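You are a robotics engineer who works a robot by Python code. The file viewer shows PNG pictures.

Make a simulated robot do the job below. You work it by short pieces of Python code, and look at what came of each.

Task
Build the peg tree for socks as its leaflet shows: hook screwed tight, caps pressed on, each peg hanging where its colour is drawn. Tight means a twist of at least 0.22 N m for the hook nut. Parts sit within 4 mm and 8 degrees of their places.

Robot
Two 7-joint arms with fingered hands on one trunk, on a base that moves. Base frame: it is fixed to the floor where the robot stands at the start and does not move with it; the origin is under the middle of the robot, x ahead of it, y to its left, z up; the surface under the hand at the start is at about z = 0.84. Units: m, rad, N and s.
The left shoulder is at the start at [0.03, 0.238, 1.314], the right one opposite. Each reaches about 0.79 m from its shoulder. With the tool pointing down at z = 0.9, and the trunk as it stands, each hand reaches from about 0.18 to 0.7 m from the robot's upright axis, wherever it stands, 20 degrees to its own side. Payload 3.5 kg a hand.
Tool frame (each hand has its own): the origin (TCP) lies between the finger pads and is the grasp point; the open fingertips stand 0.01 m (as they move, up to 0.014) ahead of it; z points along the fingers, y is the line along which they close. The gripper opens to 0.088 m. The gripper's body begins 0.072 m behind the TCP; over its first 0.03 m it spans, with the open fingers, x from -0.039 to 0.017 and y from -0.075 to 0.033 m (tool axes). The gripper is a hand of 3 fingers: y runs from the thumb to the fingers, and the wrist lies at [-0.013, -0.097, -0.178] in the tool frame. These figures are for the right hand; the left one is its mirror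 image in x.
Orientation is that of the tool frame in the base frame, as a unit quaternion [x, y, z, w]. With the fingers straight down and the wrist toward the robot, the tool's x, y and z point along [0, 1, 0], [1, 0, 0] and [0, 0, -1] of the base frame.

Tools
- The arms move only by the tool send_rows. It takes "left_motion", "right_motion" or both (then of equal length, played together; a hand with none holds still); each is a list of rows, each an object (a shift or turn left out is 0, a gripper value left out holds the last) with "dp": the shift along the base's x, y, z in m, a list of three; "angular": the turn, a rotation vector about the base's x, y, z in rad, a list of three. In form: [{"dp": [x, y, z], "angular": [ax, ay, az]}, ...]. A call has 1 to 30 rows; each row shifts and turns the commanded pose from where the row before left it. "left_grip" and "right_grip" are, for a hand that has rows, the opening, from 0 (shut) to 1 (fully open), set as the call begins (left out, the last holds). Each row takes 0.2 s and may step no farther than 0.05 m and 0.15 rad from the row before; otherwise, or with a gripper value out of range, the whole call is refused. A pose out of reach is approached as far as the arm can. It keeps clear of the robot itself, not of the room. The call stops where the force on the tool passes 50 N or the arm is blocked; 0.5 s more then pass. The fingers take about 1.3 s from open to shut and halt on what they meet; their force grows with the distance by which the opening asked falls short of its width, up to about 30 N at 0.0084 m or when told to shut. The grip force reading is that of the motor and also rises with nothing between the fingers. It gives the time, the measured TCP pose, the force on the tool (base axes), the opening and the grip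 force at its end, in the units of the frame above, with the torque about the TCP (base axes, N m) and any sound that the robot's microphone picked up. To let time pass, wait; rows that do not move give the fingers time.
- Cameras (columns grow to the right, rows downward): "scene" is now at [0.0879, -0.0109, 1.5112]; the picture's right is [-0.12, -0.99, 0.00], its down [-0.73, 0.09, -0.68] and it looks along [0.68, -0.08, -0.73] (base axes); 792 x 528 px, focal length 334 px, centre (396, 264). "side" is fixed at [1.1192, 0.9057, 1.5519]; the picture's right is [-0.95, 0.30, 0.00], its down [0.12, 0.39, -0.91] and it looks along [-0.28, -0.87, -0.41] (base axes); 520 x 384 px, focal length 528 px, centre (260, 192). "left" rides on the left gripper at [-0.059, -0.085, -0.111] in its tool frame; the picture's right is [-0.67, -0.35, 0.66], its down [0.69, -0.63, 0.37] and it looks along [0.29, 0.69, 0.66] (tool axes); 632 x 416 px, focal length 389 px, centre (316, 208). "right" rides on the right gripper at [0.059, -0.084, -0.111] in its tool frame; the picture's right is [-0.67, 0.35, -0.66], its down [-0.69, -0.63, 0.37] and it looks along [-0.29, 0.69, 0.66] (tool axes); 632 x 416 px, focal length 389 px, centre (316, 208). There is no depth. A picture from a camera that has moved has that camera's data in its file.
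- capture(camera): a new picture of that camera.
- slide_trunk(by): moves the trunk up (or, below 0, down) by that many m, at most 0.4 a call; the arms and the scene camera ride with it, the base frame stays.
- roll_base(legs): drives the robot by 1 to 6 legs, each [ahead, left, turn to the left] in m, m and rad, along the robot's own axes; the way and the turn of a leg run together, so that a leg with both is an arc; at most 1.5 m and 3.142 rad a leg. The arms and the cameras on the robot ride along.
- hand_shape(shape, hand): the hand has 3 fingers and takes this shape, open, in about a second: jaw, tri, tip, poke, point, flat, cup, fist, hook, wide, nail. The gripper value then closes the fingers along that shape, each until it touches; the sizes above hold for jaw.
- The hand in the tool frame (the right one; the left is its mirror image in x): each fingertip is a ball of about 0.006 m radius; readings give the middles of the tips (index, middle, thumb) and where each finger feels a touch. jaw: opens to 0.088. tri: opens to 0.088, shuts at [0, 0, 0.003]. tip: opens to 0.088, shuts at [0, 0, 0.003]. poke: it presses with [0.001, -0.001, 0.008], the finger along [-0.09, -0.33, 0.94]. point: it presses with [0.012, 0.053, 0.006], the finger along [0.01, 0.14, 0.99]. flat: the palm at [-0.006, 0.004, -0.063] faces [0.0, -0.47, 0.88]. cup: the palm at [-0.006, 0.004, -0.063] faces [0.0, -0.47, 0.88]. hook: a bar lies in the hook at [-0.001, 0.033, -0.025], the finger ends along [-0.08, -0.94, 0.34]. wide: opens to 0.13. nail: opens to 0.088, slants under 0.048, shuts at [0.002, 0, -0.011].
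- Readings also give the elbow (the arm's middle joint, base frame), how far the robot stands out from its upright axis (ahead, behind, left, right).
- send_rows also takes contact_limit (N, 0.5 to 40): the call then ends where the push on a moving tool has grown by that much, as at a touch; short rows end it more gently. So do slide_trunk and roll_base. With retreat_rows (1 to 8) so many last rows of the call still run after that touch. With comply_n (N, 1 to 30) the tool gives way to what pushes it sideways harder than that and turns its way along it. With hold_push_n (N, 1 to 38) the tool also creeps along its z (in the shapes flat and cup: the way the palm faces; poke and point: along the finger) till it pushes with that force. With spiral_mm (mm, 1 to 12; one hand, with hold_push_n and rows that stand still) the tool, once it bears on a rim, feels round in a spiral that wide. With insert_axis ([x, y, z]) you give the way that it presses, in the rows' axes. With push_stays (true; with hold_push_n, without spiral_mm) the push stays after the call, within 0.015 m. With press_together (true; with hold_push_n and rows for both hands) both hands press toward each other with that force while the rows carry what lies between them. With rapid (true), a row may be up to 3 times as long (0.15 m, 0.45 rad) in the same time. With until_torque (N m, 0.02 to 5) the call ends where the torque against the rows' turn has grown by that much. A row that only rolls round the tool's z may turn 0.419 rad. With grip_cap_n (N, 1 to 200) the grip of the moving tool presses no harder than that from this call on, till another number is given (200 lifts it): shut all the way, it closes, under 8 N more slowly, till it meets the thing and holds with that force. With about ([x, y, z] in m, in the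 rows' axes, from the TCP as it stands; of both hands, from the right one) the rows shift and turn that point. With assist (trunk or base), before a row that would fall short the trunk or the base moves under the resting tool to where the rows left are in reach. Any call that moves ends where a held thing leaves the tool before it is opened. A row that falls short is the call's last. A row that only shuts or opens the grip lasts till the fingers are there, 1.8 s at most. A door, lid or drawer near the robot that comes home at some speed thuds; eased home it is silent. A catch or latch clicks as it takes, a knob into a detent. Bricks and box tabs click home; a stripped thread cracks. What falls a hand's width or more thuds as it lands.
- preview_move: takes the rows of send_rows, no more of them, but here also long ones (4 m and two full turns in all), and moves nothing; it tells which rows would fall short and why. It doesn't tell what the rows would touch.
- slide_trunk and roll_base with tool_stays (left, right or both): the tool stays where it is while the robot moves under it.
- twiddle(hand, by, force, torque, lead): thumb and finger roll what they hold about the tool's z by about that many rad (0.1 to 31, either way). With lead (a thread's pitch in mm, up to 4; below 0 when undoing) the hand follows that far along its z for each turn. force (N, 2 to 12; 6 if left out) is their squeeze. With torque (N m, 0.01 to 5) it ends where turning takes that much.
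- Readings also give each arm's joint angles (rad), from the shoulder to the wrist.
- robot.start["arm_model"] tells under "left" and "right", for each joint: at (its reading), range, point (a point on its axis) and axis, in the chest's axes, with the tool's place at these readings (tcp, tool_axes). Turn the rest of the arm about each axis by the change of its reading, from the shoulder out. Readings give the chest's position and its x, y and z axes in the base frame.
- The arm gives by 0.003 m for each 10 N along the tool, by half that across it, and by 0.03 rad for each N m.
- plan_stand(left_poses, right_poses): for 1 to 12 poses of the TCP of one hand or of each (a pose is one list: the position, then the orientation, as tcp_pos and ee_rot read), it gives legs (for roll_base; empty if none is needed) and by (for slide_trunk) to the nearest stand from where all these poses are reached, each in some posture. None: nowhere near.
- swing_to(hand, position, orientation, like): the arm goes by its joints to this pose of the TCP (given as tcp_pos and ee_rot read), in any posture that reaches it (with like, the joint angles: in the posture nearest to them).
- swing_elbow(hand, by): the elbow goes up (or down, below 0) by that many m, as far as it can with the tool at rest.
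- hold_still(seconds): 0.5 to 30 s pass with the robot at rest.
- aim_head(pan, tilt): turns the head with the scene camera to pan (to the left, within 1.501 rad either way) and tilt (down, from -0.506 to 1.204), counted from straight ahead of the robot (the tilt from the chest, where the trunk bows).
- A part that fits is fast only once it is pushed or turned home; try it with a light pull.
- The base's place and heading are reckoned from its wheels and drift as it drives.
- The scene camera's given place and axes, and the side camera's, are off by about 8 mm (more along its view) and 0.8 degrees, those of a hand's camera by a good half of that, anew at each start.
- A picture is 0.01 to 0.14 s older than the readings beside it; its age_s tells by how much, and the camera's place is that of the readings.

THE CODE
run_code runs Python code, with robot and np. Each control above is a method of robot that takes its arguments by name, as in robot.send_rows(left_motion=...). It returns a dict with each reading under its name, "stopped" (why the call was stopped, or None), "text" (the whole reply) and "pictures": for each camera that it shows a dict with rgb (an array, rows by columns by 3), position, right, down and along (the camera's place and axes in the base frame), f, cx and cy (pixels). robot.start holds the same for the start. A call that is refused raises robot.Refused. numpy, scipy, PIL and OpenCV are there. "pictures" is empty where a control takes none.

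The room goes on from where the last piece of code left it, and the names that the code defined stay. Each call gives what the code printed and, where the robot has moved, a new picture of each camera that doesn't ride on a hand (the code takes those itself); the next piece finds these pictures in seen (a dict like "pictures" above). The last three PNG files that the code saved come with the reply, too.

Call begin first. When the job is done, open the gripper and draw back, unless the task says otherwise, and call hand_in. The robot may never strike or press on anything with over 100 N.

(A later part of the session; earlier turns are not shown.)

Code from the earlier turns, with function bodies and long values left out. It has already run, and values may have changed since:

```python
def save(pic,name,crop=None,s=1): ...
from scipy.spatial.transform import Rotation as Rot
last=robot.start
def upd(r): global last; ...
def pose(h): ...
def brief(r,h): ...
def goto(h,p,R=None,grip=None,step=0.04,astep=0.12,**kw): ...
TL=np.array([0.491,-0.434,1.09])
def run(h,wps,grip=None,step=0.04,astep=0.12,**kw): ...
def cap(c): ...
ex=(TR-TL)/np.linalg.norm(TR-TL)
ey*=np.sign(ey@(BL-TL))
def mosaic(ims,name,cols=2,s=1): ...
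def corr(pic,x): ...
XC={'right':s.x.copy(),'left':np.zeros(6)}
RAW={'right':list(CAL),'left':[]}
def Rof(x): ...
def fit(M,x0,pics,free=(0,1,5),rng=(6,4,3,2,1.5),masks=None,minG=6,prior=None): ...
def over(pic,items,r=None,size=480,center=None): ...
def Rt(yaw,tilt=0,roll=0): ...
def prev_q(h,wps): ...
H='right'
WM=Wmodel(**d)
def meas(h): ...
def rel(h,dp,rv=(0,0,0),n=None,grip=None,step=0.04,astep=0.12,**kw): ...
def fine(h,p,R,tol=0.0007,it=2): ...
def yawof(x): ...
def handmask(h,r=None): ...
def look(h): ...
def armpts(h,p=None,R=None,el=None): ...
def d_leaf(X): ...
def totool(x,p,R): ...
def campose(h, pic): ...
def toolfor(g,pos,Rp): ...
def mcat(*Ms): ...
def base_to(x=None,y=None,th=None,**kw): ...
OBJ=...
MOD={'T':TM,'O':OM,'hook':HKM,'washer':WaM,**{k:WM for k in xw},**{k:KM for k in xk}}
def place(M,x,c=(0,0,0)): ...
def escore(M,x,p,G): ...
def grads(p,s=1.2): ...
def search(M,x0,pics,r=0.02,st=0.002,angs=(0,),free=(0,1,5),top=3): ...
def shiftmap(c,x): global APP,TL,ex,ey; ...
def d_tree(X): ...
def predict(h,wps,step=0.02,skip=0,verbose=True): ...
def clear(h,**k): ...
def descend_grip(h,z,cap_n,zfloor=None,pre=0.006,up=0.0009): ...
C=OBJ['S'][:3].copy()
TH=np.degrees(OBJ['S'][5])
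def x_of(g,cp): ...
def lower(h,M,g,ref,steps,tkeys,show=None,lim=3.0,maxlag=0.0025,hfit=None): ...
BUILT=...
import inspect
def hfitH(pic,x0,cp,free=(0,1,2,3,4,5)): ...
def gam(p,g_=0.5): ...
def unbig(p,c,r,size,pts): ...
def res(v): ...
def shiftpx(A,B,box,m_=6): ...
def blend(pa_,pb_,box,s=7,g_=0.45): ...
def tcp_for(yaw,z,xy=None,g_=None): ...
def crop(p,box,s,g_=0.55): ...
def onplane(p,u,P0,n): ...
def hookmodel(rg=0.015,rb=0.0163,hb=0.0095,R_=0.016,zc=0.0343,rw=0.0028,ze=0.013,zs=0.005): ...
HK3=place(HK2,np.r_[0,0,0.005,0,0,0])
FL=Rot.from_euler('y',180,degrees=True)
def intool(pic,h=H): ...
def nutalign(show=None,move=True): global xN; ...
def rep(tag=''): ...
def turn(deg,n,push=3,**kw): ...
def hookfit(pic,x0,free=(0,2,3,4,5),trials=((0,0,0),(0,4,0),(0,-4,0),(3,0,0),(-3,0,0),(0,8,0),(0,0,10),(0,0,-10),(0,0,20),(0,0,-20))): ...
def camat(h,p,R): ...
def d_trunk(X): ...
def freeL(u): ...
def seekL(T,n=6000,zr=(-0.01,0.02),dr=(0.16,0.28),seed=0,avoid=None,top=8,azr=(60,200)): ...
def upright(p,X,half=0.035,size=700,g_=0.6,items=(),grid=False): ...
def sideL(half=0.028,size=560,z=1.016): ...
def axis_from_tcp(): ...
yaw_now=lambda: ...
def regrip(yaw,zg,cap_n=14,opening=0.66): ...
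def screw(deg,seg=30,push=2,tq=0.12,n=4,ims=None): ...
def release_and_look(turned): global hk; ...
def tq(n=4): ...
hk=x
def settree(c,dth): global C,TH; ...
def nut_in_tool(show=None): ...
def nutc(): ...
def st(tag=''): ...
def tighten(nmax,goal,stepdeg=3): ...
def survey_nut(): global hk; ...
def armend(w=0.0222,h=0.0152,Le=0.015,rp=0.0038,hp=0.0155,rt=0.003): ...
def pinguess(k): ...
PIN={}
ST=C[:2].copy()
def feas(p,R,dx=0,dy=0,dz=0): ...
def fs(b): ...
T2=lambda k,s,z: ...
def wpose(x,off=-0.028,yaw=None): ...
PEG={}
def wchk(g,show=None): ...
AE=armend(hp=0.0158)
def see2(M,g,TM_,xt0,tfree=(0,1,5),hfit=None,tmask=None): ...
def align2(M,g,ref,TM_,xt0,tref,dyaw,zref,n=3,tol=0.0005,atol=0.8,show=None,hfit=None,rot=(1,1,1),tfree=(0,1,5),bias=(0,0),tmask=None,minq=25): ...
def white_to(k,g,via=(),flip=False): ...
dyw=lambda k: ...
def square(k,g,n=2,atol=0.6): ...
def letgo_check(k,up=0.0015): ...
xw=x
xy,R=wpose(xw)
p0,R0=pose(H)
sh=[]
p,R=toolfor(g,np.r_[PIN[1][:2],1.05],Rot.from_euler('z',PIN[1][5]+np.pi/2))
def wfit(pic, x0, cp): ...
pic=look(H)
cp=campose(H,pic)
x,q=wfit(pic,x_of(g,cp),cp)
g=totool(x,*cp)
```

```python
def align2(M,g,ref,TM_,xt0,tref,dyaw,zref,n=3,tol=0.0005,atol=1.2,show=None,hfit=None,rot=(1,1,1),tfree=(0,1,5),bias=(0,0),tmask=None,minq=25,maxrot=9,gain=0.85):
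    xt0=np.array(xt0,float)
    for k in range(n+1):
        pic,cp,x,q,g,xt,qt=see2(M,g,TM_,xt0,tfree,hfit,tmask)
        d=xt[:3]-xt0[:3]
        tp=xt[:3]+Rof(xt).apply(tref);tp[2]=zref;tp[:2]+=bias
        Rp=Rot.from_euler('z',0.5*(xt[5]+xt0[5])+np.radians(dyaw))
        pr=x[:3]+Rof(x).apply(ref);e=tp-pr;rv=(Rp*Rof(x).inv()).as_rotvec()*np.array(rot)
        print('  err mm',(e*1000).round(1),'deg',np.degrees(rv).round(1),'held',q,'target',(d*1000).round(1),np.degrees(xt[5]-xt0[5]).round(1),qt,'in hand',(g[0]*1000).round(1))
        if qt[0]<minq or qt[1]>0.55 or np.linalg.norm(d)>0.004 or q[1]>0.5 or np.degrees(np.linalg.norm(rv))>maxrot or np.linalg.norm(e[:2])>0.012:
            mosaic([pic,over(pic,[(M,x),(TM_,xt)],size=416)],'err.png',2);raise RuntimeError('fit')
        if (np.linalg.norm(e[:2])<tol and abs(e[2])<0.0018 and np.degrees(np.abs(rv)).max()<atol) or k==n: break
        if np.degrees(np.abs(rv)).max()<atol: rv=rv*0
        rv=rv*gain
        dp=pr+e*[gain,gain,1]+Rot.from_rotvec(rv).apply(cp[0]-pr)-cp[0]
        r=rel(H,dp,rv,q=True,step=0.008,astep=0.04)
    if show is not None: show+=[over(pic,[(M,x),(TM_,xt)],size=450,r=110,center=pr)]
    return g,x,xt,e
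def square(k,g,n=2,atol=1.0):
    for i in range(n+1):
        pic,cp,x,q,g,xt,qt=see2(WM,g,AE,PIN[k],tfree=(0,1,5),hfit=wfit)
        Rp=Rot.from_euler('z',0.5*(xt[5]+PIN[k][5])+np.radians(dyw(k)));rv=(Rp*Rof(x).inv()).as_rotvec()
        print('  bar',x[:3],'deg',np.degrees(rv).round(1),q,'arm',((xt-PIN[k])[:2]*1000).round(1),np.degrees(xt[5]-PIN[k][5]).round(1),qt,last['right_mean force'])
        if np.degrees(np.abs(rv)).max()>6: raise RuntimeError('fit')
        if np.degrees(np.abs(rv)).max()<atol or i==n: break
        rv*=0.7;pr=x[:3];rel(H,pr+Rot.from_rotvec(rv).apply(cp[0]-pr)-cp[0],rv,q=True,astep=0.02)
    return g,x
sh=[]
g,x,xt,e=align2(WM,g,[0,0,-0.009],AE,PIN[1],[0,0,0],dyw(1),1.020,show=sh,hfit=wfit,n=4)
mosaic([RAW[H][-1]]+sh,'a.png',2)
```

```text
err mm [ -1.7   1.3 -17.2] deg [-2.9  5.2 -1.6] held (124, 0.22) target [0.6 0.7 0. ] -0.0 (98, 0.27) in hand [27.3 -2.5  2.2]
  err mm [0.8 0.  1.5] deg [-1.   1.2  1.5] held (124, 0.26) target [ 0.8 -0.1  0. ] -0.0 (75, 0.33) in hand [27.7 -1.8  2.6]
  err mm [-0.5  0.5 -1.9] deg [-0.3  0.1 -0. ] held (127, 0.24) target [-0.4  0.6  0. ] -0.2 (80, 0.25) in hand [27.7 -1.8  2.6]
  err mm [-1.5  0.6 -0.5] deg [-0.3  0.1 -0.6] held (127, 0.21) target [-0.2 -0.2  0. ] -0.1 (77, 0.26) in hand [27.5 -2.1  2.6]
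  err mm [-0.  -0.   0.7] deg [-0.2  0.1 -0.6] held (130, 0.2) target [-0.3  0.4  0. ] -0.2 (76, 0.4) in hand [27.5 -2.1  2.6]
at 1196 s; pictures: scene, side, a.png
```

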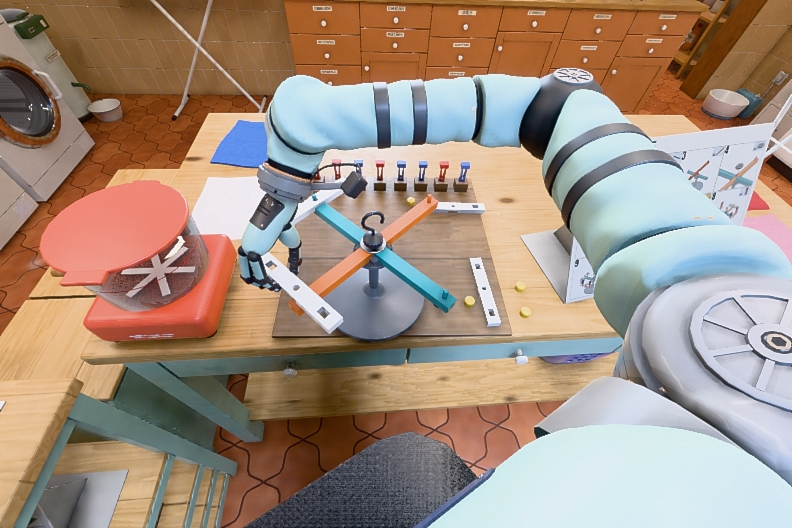

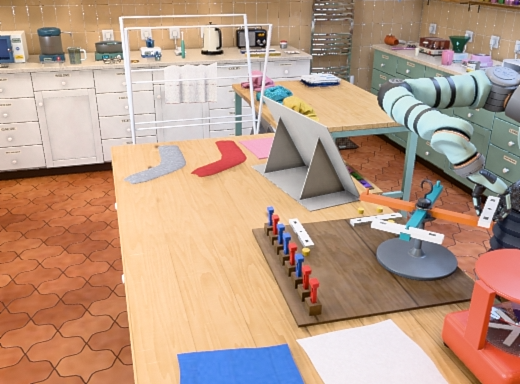

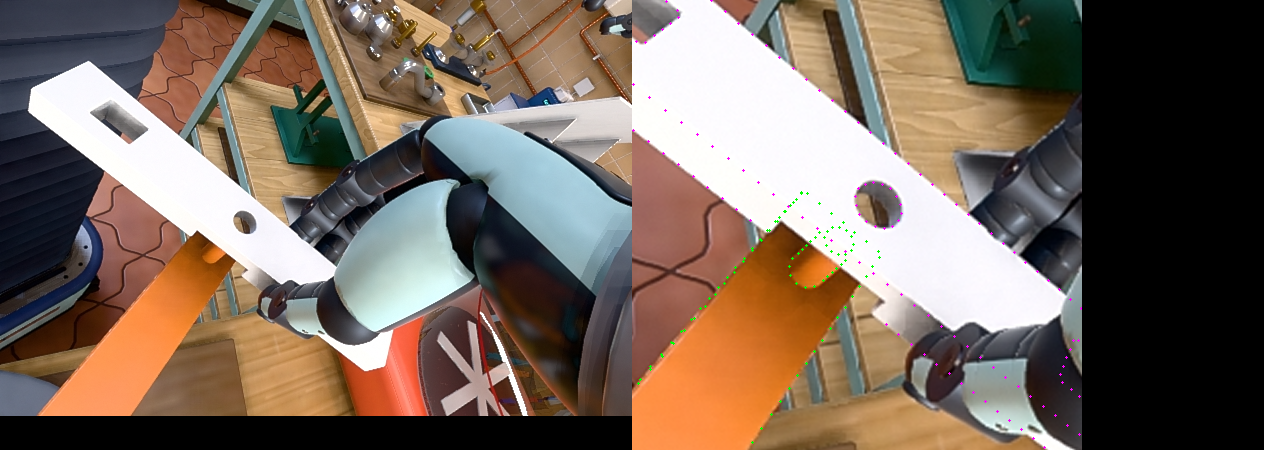

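```python
sh=[]
g,x,r=lower(H,WM,g,[0,0,0],[0.007,0.002,0.002,0.002,0.003],None,show=sh,lim=2.0,maxlag=0.0012,hfit=wfit)
mosaic(sh,'a.png',2)
```

```text
ref [0.2785 0.0485 1.0214] deg [  -0.1    0.4 -137.2] lag mm 0.0 (128, 0.21) F [-0.8, 0.1, -0.6]  
  ref [0.2769 0.0491 1.0189] deg [   0.1    0.2 -137.2] lag mm -0.0 (137, 0.2) F [0.2, -0.3, -0.5]  
  ref [0.2783 0.0477 1.0164] deg [   0.5   -0.8 -136.8] lag mm 0.6 (141, 0.2) F [0.7, -0.6, 0.1]  
  ref [0.2777 0.0496 1.0165] deg [  -0.1   -2.5 -136.2] lag mm 1.0 (125, 0.25) F [1.0, -0.6, 0.1]  
  ref [0.2777 0.0467 1.0124] deg [   0.    -0.7 -135.5] lag mm -1.0 (126, 0.24) F [0.4, 0.0, -0.3]
at 1201 s; pictures: scene, side, a.png
```

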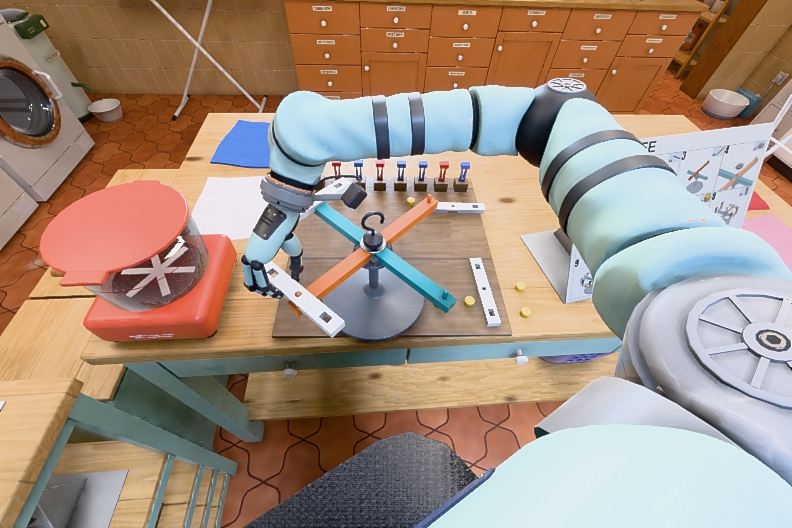

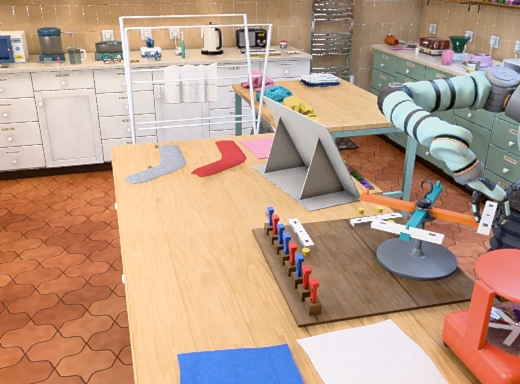

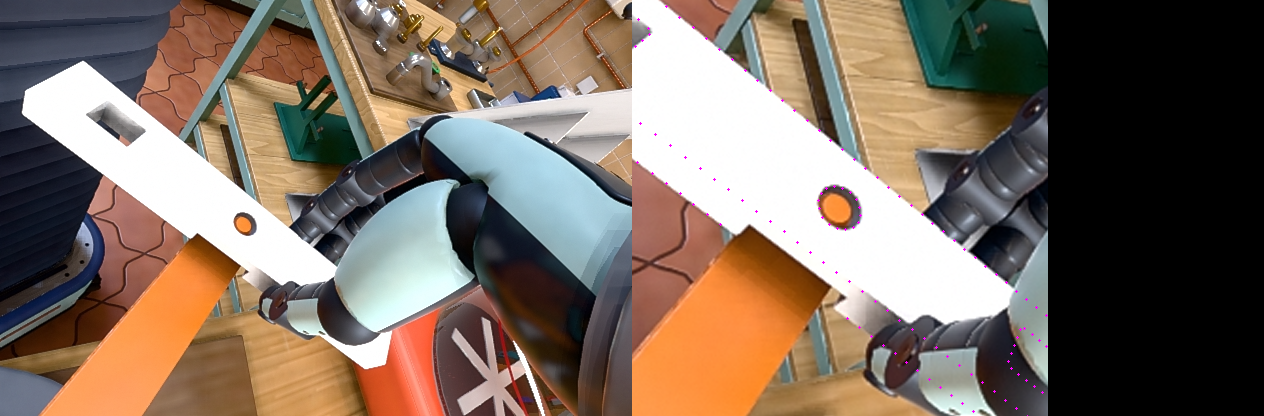

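```python
g,x=square(1,g)
g,x,r=lower(H,WM,g,[0,0,0],[0.003,0.002,0.002,0.002,0.002],None,lim=2.0,maxlag=0.0012,hfit=wfit)
if x[2]<1.0055: x=letgo_check(1,up=0.0008)
else: save(RAW[H][-1],'a.png')
```

```text
bar [0.2776 0.0466 1.0123] deg [ 0.3 -0.6 -1.8] (131, 0.23) arm [-0.9 -1.1] -0.2 (64, 0.31) [0.57, -0.16, -0.5]
  bar [0.2783 0.0482 1.0111] deg [-0.6  0.5  0.3] (137, 0.24) arm [0.3 0.1] 0.0 (60, 0.53) [-0.19, 0.56, 0.36]
  ref [0.2779 0.0472 1.0085] deg [  -0.    -0.1 -137.8] lag mm 0.3 (140, 0.21) F [0.8, -0.8, -0.9]  
  ref [0.2772 0.0477 1.0087] deg [  -0.2    0.  -137.9] lag mm 0.0 (129, 0.24) F [0.9, 0.0, -0.1]  
  ref [0.2779 0.0481 1.0068] deg [  -0.3    0.  -137.8] lag mm -0.1 (129, 0.24) F [0.9, -1.1, 0.3]  
  ref [0.2783 0.0477 1.0038] deg [  -0.     0.1 -138.2] lag mm -0.0 (133, 0.21) F [0.6, -1.2, -0.8]  
  ref [0.2784 0.048  1.0033] deg [  -0.1   -2.2 -138. ] lag mm 1.3 (131, 0.24) F [0.9, -0.7, 2.1]  
None
white 1 [0.2783 0.0476 1.0033] rel mm [-0.  -0.   0.1] deg [-0.2 -0.2  0.1] (300, 0.15)
at 1213 s; pictures: scene, side, a.png
```

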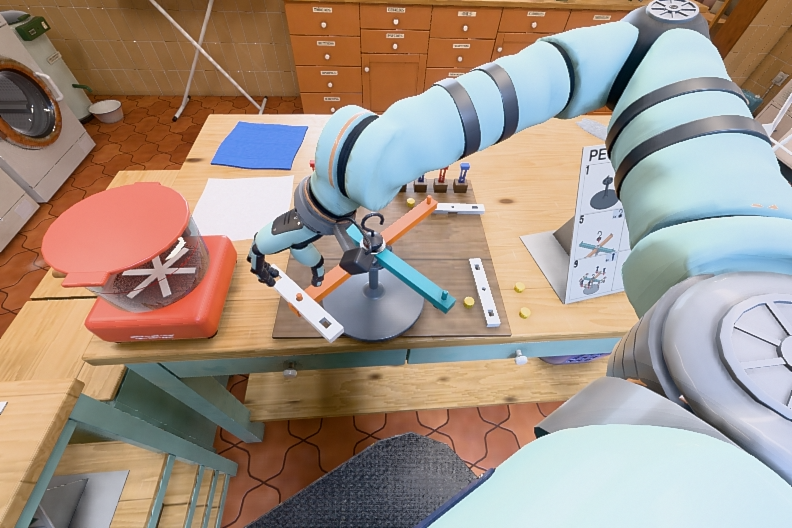

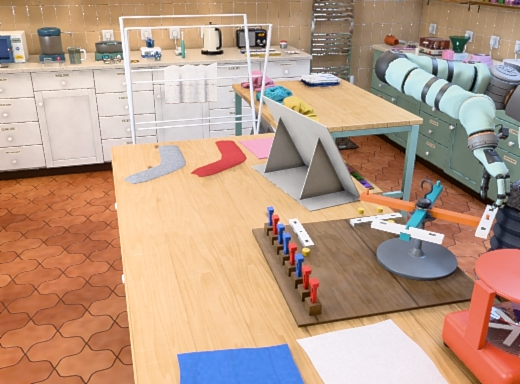

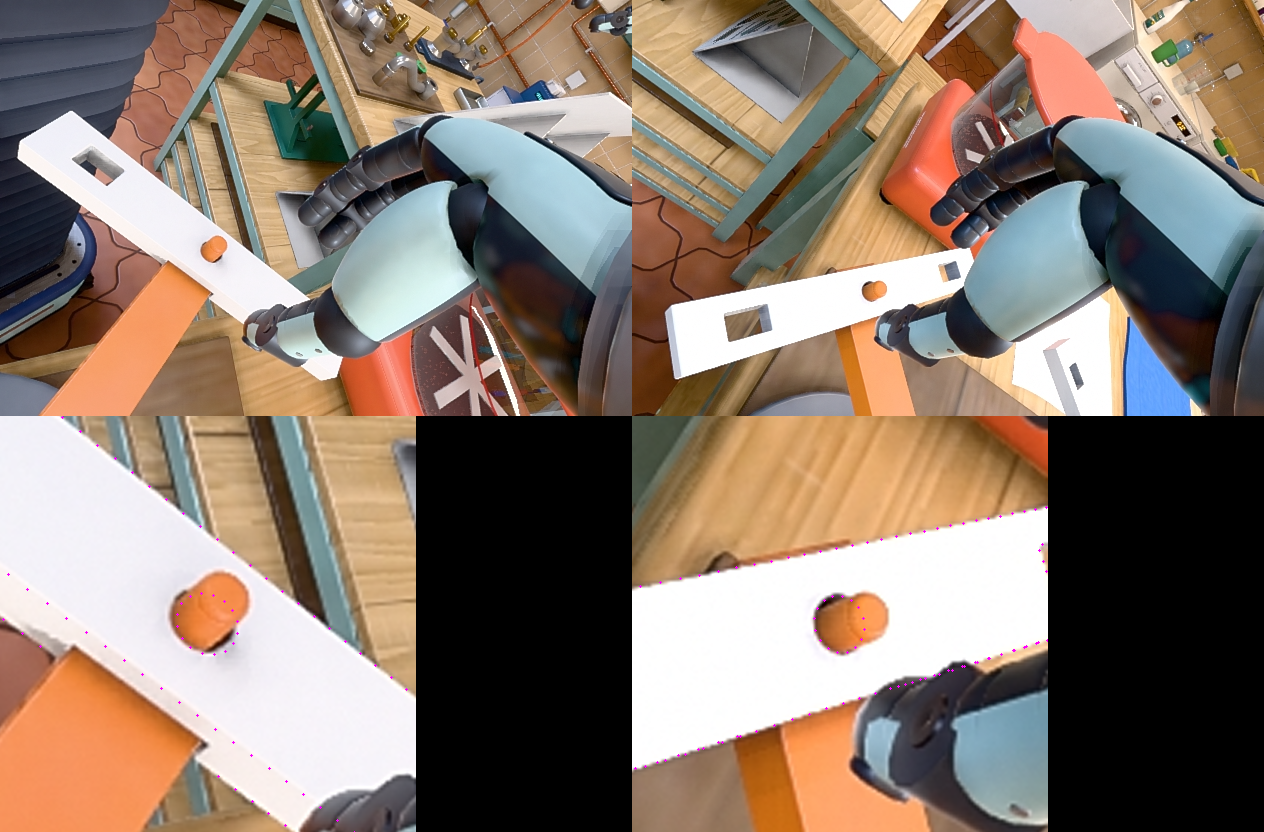

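```python
def approach2(M,x0,zhover,opening,toff=(0,0),yaw=None,via=(),zs=1.02,r=0.008,angs=(-2,0,2),free=(0,1,5),minclear=0.012,zlow=None,show=None,maxshift=0.009):
    x=np.array(x0,float)
    def tgt(x):
        y=yawof(x) if yaw is None else (yaw(x) if callable(yaw) else yaw);R=Rt(y)
        return x[:2]-R.apply([toff[0],toff[1],0])[:2],R
    xy,R=tgt(x)
    wps=list(via)+[([*xy,max(zs,zhover)],R),([*xy,zhover],R)]
    chk_=wps+([([*xy,zlow],R)] if zlow else [])
    t=prev_q(H,chk_);res_=predict(H,chk_,verbose=False);print('predicted',res_.min(0).round(3))
    if 'fall short' in t or res_[:,:3].min()<minclear: print(t);predict(H,chk_);raise RuntimeError('reach')
    r_=run(H,wps[:-1],grip=opening,q=True,step=0.035)
    if r_['stopped']: brief(r_,H); raise RuntimeError('stop')
    r_=goto(H,*wps[-1],q=True,step=0.02)
    if r_['stopped']: brief(r_,H); raise RuntimeError('stop')
    pic=look(H);x2,q=search(M,x,[pic],r=r,st=0.002,angs=angs,free=free)
    print('seen',x2[:3],np.degrees(x2[5]).round(1),q,'shift mm',((x2-x)[:2]*1000).round(1),clear(H))
    if np.linalg.norm((x2-x)[:2])>maxshift or q[1]>0.5 or q[0]<0.15*len(M[0]):
        mosaic([pic,over(pic,[(M,x2)],size=416)],'err.png',2); raise RuntimeError('check')
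    xy,R=tgt(x2);fine(H,[*xy,zhover],R)
    pic=look(H);x3,q=fit(M,x2,[pic],free=free,rng=(5,3,1.5));xm=(x2+x3)/2
    print('again',x3[:3],np.degrees(x3[5]).round(1),q)
    if show is not None: show+=[pic,over(pic,[(M,x3)],size=416)]
    xy,R=tgt(xm);fine(H,[*xy,zhover],R)
    return xm
sh=[]
via=[([0.28,0.05,1.11],Rt(82)),([0.46,0.0,1.115],Rt(50)),([0.58,-0.15,1.09],Rt(10))]
xw=approach2(WM,OBJ['W1'],0.905,0.45,toff=(0.028,0),via=via,zlow=0.86,show=sh)
mosaic(sh,'a.png',2)
```

```text
predicted [0.026 0.055 0.151 0.211 0.   ]
seen [ 0.6089 -0.2658  0.8597] 85.4 (189, 0.24) shift mm [-1.6 -0.8] tree 0.036 leaf 0.061 app 0.417 elbow [0.2993, -0.4249, 1.2404]
again [ 0.6092 -0.2652  0.8597] 85.4 (186, 0.22)
at 1221 s; pictures: scene, side, a.png
```

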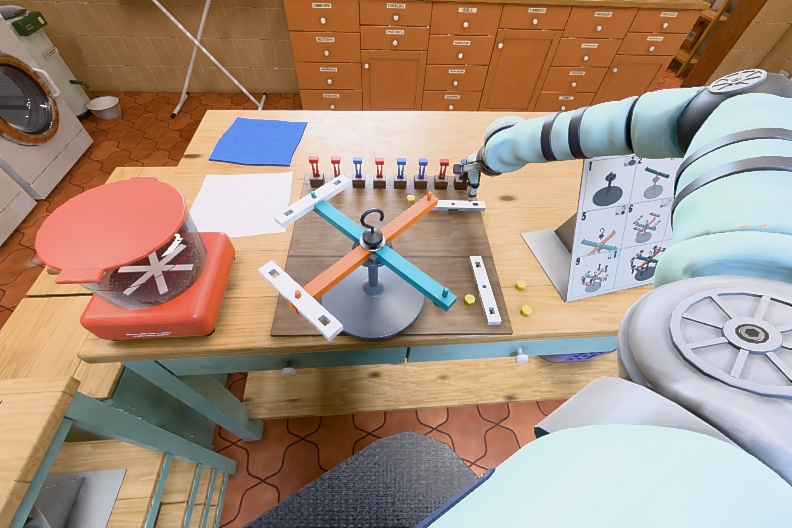

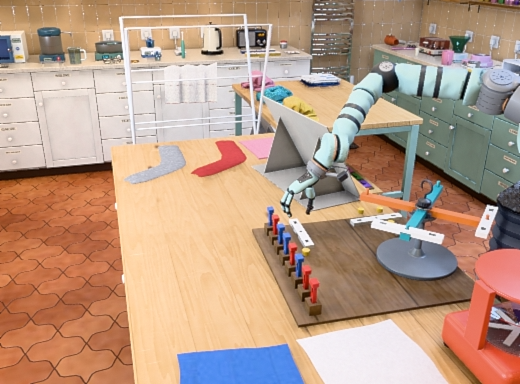

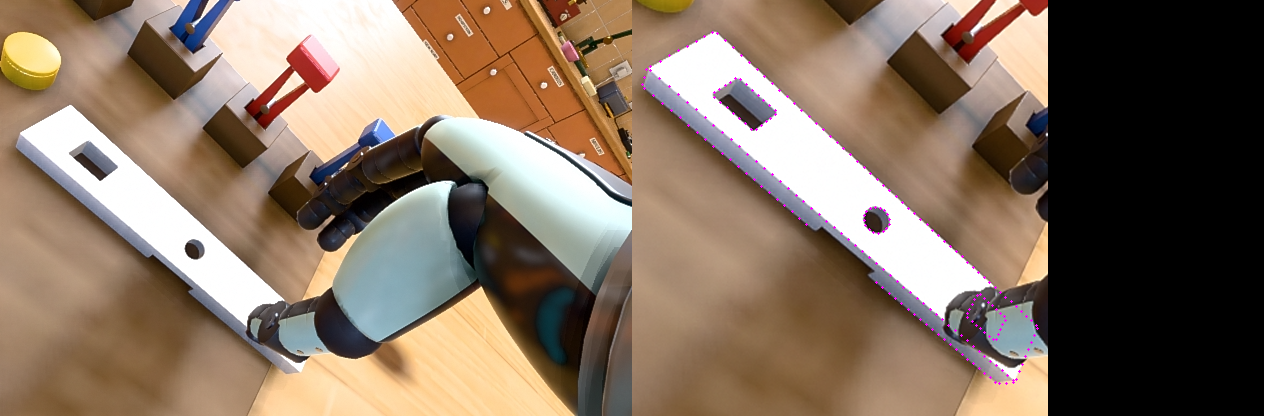

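```python
def wchk(g,show=None):
    p=look(H);cp=campose(H,p);x,q=wfit(p,x_of(g,cp),cp);g=totool(x,*cp)
    print('bar',x[:3],np.degrees(x[3:]).round(1),q,'in hand',(g[0]*1000).round(1),'w',last['right_grip_width'],last['right_gripper_force'])
    if show is not None: show.append(over(p,[(WM,x)],size=416))
    if q[0]<100 or q[1]>0.4: raise RuntimeError('held?')
    return g
descend_grip(H,0.8598,12,zfloor=True);print(clear(H))
g=totool(xw,*meas(H))
rel(H,[0,0,0.03],step=0.008,q=True);sh=[]
g=wchk(g,sh)
p0,R0=pose(H)
white_to(3,g,via=[([p0[0],p0[1],1.04],R0),([0.58,-0.22,1.075],Rt(30)),([0.55,-0.17,1.075],Rt(100))])
g,x,xt,e=align2(WM,g,[0,0,-0.009],AE,PIN[3],[0,0,0],dyw(3),1.020,show=sh,hfit=wfit,n=4)
mosaic([RAW[H][-1]]+sh,'a.png',3)
```

```text
down at 0.86 touch
right pos [ 0.6062 -0.2941  0.8585] rpy [ 0.3 -0.1 -4.5] F [-0.4, 0.0, 0.4] T [-0.01, -0.01, -0.01] w 0.02 gf 11.8 stop None
[[0.005, 0.0108, 0.0028], [-0.0093, 0.0103, 0.003], [-0.0001, -0.014, 0.002]]
tree 0.026 leaf 0.054 app 0.417 elbow [0.3084, -0.4118, 1.2129]
bar [ 0.6087 -0.2654  0.889 ] [ 0.2  1.8 83.3] (160, 0.21) in hand [28.5 -0.6  0.5] w 0.0198 12.0
  to [ 0.607 -0.296  1.04 ] tree 0.038 (6) leaf 0.060 app 0.419 margin 0.85 err 0.0000 elbow [ 0.27 -0.45  1.29]
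  to [ 0.58  -0.22   1.075] tree 0.115 (2) leaf 0.131 app 0.424 margin 0.88 err 0.0000 elbow [ 0.27 -0.44  1.3 ]
  to [ 0.55  -0.17   1.075] tree 0.090 (0) leaf 0.149 app 0.347 margin 0.06 err 0.0000 elbow [ 0.32 -0.39  1.26]
  to [ 0.493 -0.147  1.06 ] tree 0.061 (0) leaf 0.125 app 0.316 margin 0.02 err 0.0013 elbow [ 0.34 -0.35  1.17]
  to [ 0.493 -0.147  1.035] tree 0.040 (0) leaf 0.121 app 0.313 margin 0.08 err 0.0000 elbow [ 0.33 -0.35  1.16]
None tree 0.042 leaf 0.123 app 0.312 elbow [0.3311, -0.3598, 1.1737]
  err mm [-0.1 -1.8 -5.8] deg [-2.1  2.7  1.4] held (156, 0.19) target [-0.3  0.2  0. ] 0.1 (80, 0.39) in hand [28.8 -0.3  2.8]
  err mm [-1.5  0.6 -1.2] deg [-0.6  1.1  0.1] held (151, 0.23) target [-0.3  0.9  0. ] 0.0 (74, 0.1) in hand [28.8 -0.3  2.8]
  err mm [ 0.4 -1.   2.4] deg [-0.9  0.8  0.1] held (129, 0.22) target [-1.4  0.3  0. ] 0.1 (72, 0.2) in hand [28.8 -0.3  2.8]
  err mm [-1.   1.1 -3.4] deg [-0.6  0.6 -2. ] held (147, 0.22) target [-1.9  0.1  0. ] 0.1 (75, 0.23) in hand [28.1 -1.4  2.8]
  err mm [ 0.6 -0.8  1.4] deg [0.  0.4 1. ] held (153, 0.19) target [-1.1  0.8  0. ] 0.0 (74, 0.22) in hand [28.5 -0.6  2.9]
at 1242 s; pictures: scene, side, a.png
```

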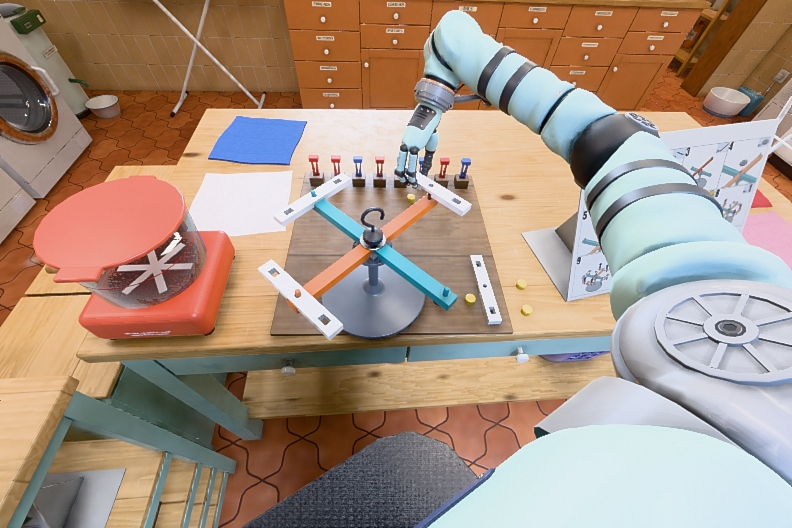

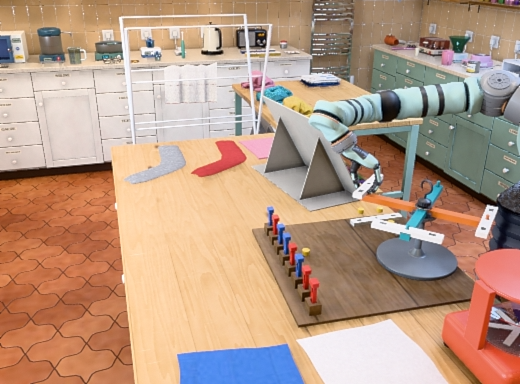

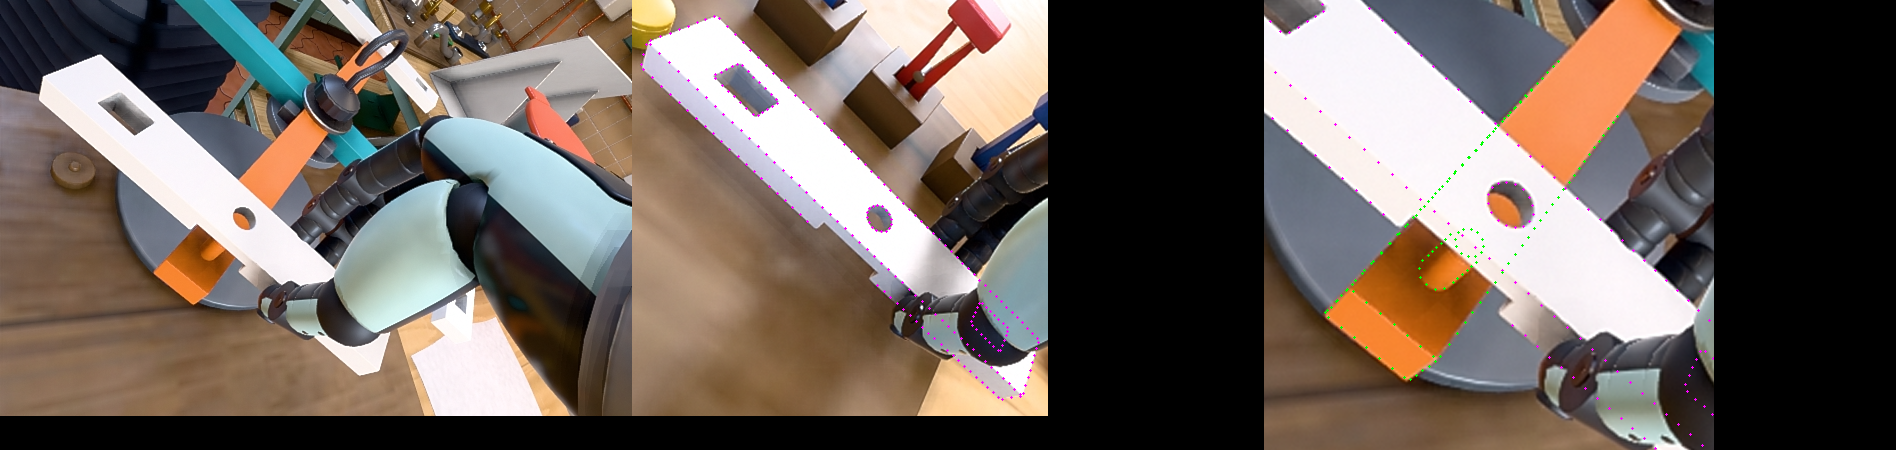

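```python
rel(H,[0.0003,-0.0004,0],q=True)
sh=[]
g,x,r=lower(H,WM,g,[0,0,0],[0.006,0.002,0.002,0.002,0.003],None,show=sh,lim=2.0,maxlag=0.0015,hfit=wfit)
mosaic(sh,'a.png',2)
```

```text
ref [ 0.4734 -0.1671  1.0219] deg [  -0.1    0.5 -138.8] lag mm 0.1 (132, 0.22) F [-0.1, 0.5, -0.2]  
  ref [ 0.4728 -0.1665  1.0201] deg [   0.2    0.4 -138.8] lag mm -0.1 (158, 0.2) F [0.2, -0.6, -0.1]  
  ref [ 0.4717 -0.1673  1.0161] deg [   0.3    0.2 -138.7] lag mm 0.1 (158, 0.2) F [-0.2, 0.5, 0.0]  
  ref [ 0.4724 -0.1686  1.016 ] deg [   0.1   -0.  -138. ] lag mm 0.2 (156, 0.21) F [0.4, -1.3, -0.2]  
  ref [ 0.4724 -0.1665  1.0112] deg [  -0.3    0.5 -138.4] lag mm -0.3 (133, 0.23) F [-0.4, 0.4, 0.0]
at 1247 s; pictures: scene, side, a.png
```

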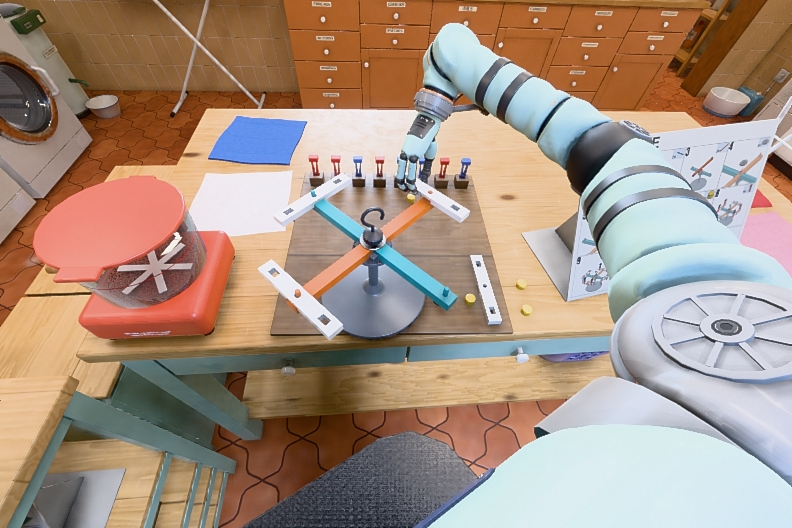

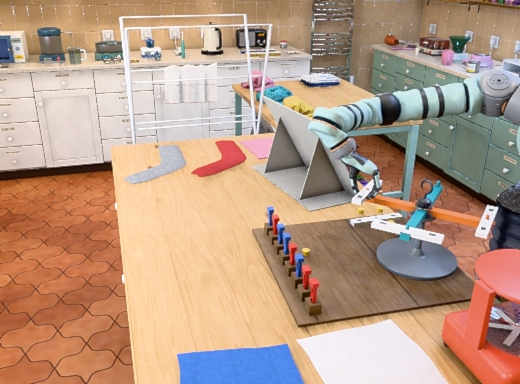

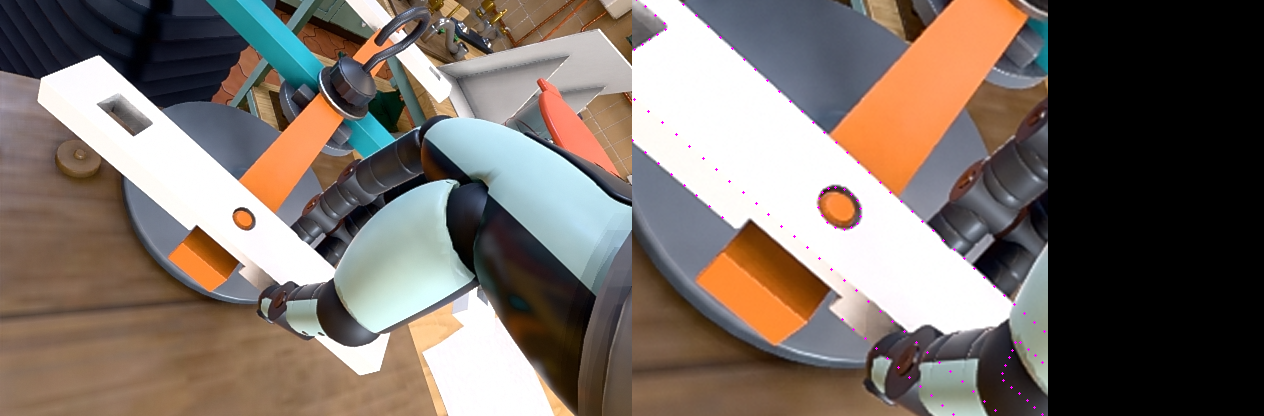

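```python
g,x=square(3,g)
g,x,r=lower(H,WM,g,[0,0,0],[0.003,0.002,0.002,0.002,0.002],None,lim=2.0,maxlag=0.0009,hfit=wfit)
if x[2]<1.0055: x=letgo_check(3,up=0.0008)
else: save(RAW[H][-1],'a.png')
```

```text
bar [ 0.4723 -0.1665  1.0111] deg [-0.4  0.5  0.7] (161, 0.19) arm [-0.7  0.8] 0.1 (72, 0.25) [0.71, -0.12, -0.38]
  ref [ 0.4726 -0.1669  1.009 ] deg [   0.2   -0.4 -137.4] lag mm 0.5 (158, 0.18) F [0.7, -0.7, -0.1]  
  ref [ 0.4741 -0.1671  1.0071] deg [   0.    -0.7 -137.2] lag mm 0.2 (148, 0.19) F [1.2, -0.3, -0.4]  
  ref [ 0.4728 -0.1669  1.0048] deg [  -0.5    0.5 -138.2] lag mm -0.6 (125, 0.19) F [0.5, -0.4, -0.8]  
  ref [ 0.4721 -0.1677  1.0039] deg [  -0.4    0.5 -138.1] lag mm 0.0 (129, 0.21) F [-1.0, -0.3, 0.1]  
  ref [ 0.4724 -0.1667  1.0023] deg [  -0.    -0.7 -138. ] lag mm 0.6 (154, 0.18) F [0.5, 1.2, 0.7]  
None
white 3 [ 0.4726 -0.1672  1.0023] rel mm [-0.5  0.  -0.9] deg [-10.7  -0.1   0.4] (297, 0.21)
at 1257 s; pictures: scene, side, a.png
```

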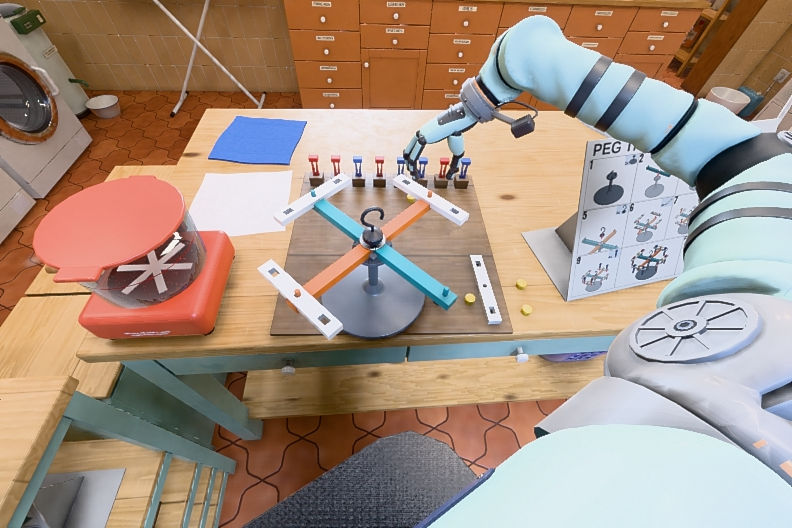

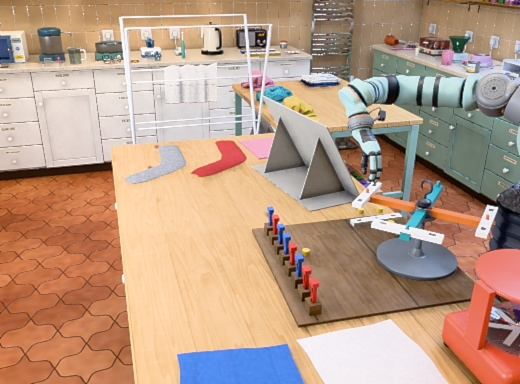

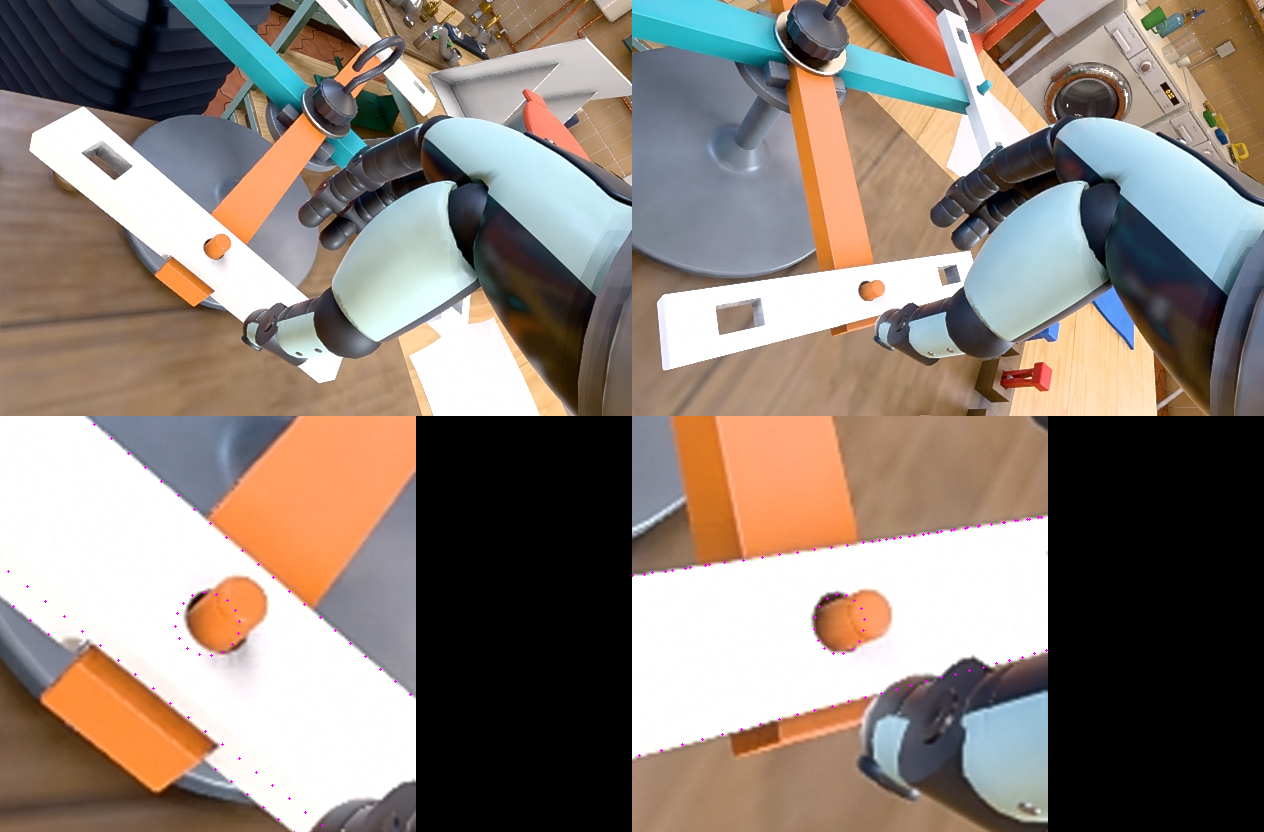

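```python
ps=[dict(corr(RAW[H][i],XC[H]),mask=handmask(H)) for i in(-2,-1)]
x0=np.r_[PIN[3][:2],1.0032,0,0,PIN[3][5]+np.radians(dyw(3))]
x,q=fit(WM,x0,ps,free=(0,1,2,4,5),rng=(5,3,1.5));print(x[:3],np.degrees(x[3:]),q);OBJ['B3']=x
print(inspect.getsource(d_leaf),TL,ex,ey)
for xg in (0.395,0.385,0.367,0.339):
    for yw in (90,):
        R=Rt(yw);p=np.array([xg,-0.278,0.859]);b=feas(p,R)
        a=armpts(H,p,R,b[2]);print(xg,'margin %.2f'%b[0],'tree',np.round([d_tree(c)-r for c,r in a],3),'leaf',np.round([d_leaf(c)-r for c,r in a],3),b[2].round(2))
sc=cap('scene');save(sc,'a.png',crop=(420,160,700,370),s=4)
```

```text
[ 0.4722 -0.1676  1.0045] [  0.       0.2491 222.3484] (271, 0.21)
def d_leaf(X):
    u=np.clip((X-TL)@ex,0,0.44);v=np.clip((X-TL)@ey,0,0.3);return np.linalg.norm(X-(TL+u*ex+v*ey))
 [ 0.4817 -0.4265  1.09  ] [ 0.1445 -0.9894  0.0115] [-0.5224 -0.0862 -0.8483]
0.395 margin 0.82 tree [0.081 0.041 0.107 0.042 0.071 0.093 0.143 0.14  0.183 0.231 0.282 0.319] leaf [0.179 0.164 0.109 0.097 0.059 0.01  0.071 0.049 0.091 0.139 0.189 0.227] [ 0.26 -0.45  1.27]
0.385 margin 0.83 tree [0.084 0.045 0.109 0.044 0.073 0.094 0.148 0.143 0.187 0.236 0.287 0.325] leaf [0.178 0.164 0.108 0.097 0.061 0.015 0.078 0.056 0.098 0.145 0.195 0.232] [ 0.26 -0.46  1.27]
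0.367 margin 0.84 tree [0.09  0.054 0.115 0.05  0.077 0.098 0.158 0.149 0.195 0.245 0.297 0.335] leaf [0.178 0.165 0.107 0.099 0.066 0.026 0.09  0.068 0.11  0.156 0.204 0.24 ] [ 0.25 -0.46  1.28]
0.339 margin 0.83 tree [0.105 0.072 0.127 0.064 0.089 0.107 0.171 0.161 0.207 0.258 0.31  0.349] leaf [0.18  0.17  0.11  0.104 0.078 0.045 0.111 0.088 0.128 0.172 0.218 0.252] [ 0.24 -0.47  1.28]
at 1257 s; pictures: a.png
```

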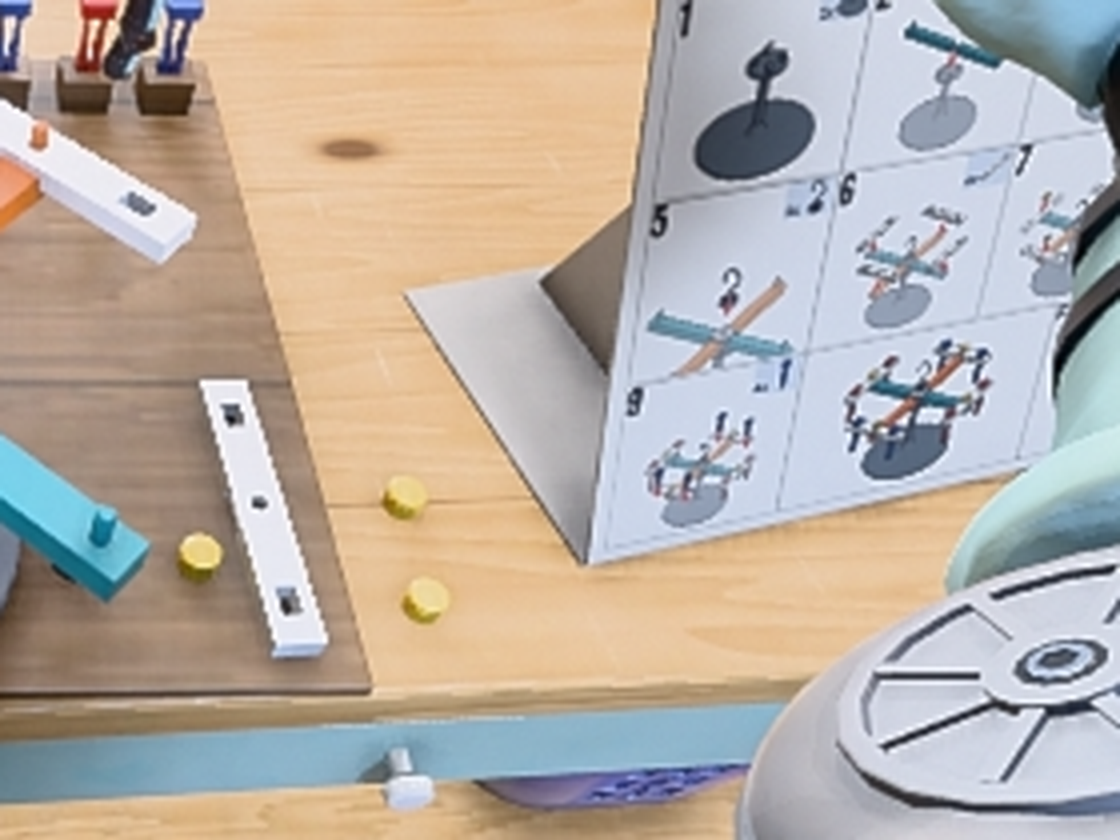

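```python
cp0,cR0=np.array(last['chest position']),np.array(last['chest axes']).T
print(cp0,last['trunk travel left (down, up)'],last['robot x, y, heading'],last['stands out'])
tasks={'p2':(T2(2,0.011,1.0),Rt(42)),'p2hi':(T2(2,0.011,1.07),Rt(42)),'p2y90':(T2(2,0,1.05),Rt(90)),'W4':([0.378,-0.278,0.859],Rt(90)),'K1':([0.314,-0.3525,0.851],Rt(40)),'K2':([0.3736,-0.36,0.851],Rt(40)),'K4':([0.341,-0.242,0.859],Rt(90)),
 'p0':(T2(0,0,1.01),Rt(42)),'p1':(T2(1,0,1.01),Rt(42)),'p3':(T2(3,0,1.01),Rt(42)),'s2a':(T2(2,0.055,1.10),Rt(42)),'s2b':(T2(2,-0.055,1.10),Rt(42))}
print(' '*22,' '.join('%6s'%k for k in tasks))
for dx,dy,dz in[(0,0,0.15),(-0.06,0,0.06),(-0.06,0,0.1),(-0.06,0,0.15),(-0.1,0,0.03),(-0.1,0,0.07),(-0.1,0,0.11),(-0.14,0,0.03),(-0.14,0,0.08),(-0.1,-0.05,0.07),(-0.09,-0.09,0.07)]:
    print('%-22s'%str((dx,dy,dz)),' '.join('%6s'%fs(feas(p,R,dx,dy,dz)) for p,R in tasks.values()))
```

```text
[-0.0938 -0.0541  1.2092] [-0.285, 0.169] [-0.0931, -0.0498, 0.437] [0.507, 0.262, 0.576, 0.588]
                           p2   p2hi  p2y90     W4     K1     K2     K4     p0     p1     p3    s2a    s2b
(0, 0, 0.15)             0.06    --    0.14   0.93   0.79   0.95   0.91   0.94   0.35   0.66    --     -- 
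(-0.06, 0, 0.06)         0.04    --    0.24   0.74   0.67   0.86   0.88   1.08   0.33   0.80   0.09    -- 
(-0.06, 0, 0.1)          0.11    --    0.27   0.74   0.78   0.97   0.90   1.13   0.39   0.84   0.10    -- 
(-0.06, 0, 0.15)         0.22   0.07   0.34   0.87   0.94   1.15   0.85   1.22   0.49   0.93   0.14    -- 
(-0.1, 0, 0.03)          0.15   0.11   0.38   0.80   0.69   0.95   0.89   1.22   0.42   0.97   0.25    -- 
(-0.1, 0, 0.07)          0.19   0.13   0.40   0.76   0.80   1.06   0.90   1.18   0.46   1.00   0.24    -- 
(-0.1, 0, 0.11)          0.25   0.16   0.44   0.80   0.92   1.10   0.86   1.11   0.52   1.06   0.22    -- 
(-0.14, 0, 0.03)         0.29   0.26   0.54   0.93   0.86   1.13   0.87   0.94   0.56   1.19   0.39   0.11
(-0.14, 0, 0.08)         0.34   0.28   0.57   0.84   0.98   1.21   0.70   0.87   0.61   1.23   0.39   0.11
(-0.1, -0.05, 0.07)      0.20   0.14   0.40   0.84   0.73   0.97   0.98   1.01   0.60   1.02   0.22   0.02
(-0.09, -0.09, 0.07)     0.20   0.13   0.39   0.99   0.65   0.86   0.99   0.91   0.70   0.99   0.20   0.05
at 1257 s; pictures: none, as the robot has not moved
```

```python
r=upd(robot.slide_trunk(by=0.08));print(r['stopped'],last['right_tcp_pos'],last['left_tcp_pos'])
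goto(H,[0.52,-0.2,1.14],Rt(60),q=True)
base_to(-0.243,-0.05)
print(pose(H)[0],meas(H)[0],last['chest position'])
def shiftall(c,x):
    global ST,C,TH,hk
    R=Rot.from_euler('z',x[5]);f=lambda X:R.apply(X-c)+x[:3]
    shiftmap(c,x)
    for D in (PIN,PEG):
        for k in D: D[k][:3]=f(D[k][:3]);D[k][5]+=x[5]
    hk=hk.copy();hk[:3]=f(hk[:3]);hk[5]+=x[5]
    C=OBJ['S'][:3].copy();ST=C[:2].copy();TH=np.degrees(OBJ['S'][5])
def treemodel():
    c=np.r_[ST,1.0];Ms=[place(AE,PIN[k],c) for k in range(4) if 'white%d'%k not in BUILT]+[place(WM,OBJ['B%d'%k],c) for k in range(4) if 'white%d'%k in BUILT]+[place(HK3,hk,c)]
    X=OBJ['X'].copy();X[2]=0.9957
    Ms.append(place(MOD['X'],X,c))
    return mcat(*Ms),c
def reg(pics,r=0.016,angs=(-1.5,-0.75,0,0.75,1.5),apply=True):
    M,c=treemodel();x,q=search(M,np.r_[c,0,0,0],pics,r=r,st=0.002,angs=angs)
    print('registered: shift mm',((x[:2]-c[:2])*1000).round(1),'turn',np.degrees(x[5]).round(2),q)
    ims=[over(p,[(M,x)],size=520,r=230,center=c) for p in pics]
    if apply and q[1]<0.55: shiftall(c,x)
    return ims
ps=[]
for p_,y in(([0.40,-0.10,1.13],60),([0.36,-0.07,1.13],10)):
    goto(H,p_,Rt(y),q=True);ps.append(look(H))
mosaic(reg(ps),'a.png',2)
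```

```text
None [0.4731, -0.1673, 1.1294] [0.1644, 0.3461, 1.2197]
base [-0.2377, -0.0525, 0.441] None [0.0126, 0.3447, 1.2209] [0.3685, -0.2009, 1.1421]
[ 0.3685 -0.2009  1.1421] [ 0.3689 -0.2007  1.1416] [-0.2633, -0.063, 1.2937]
registered: shift mm [ 0.4 -0.9] turn 0.11 (1113, 0.37)
at 1266 s; pictures: scene, side, a.png
```

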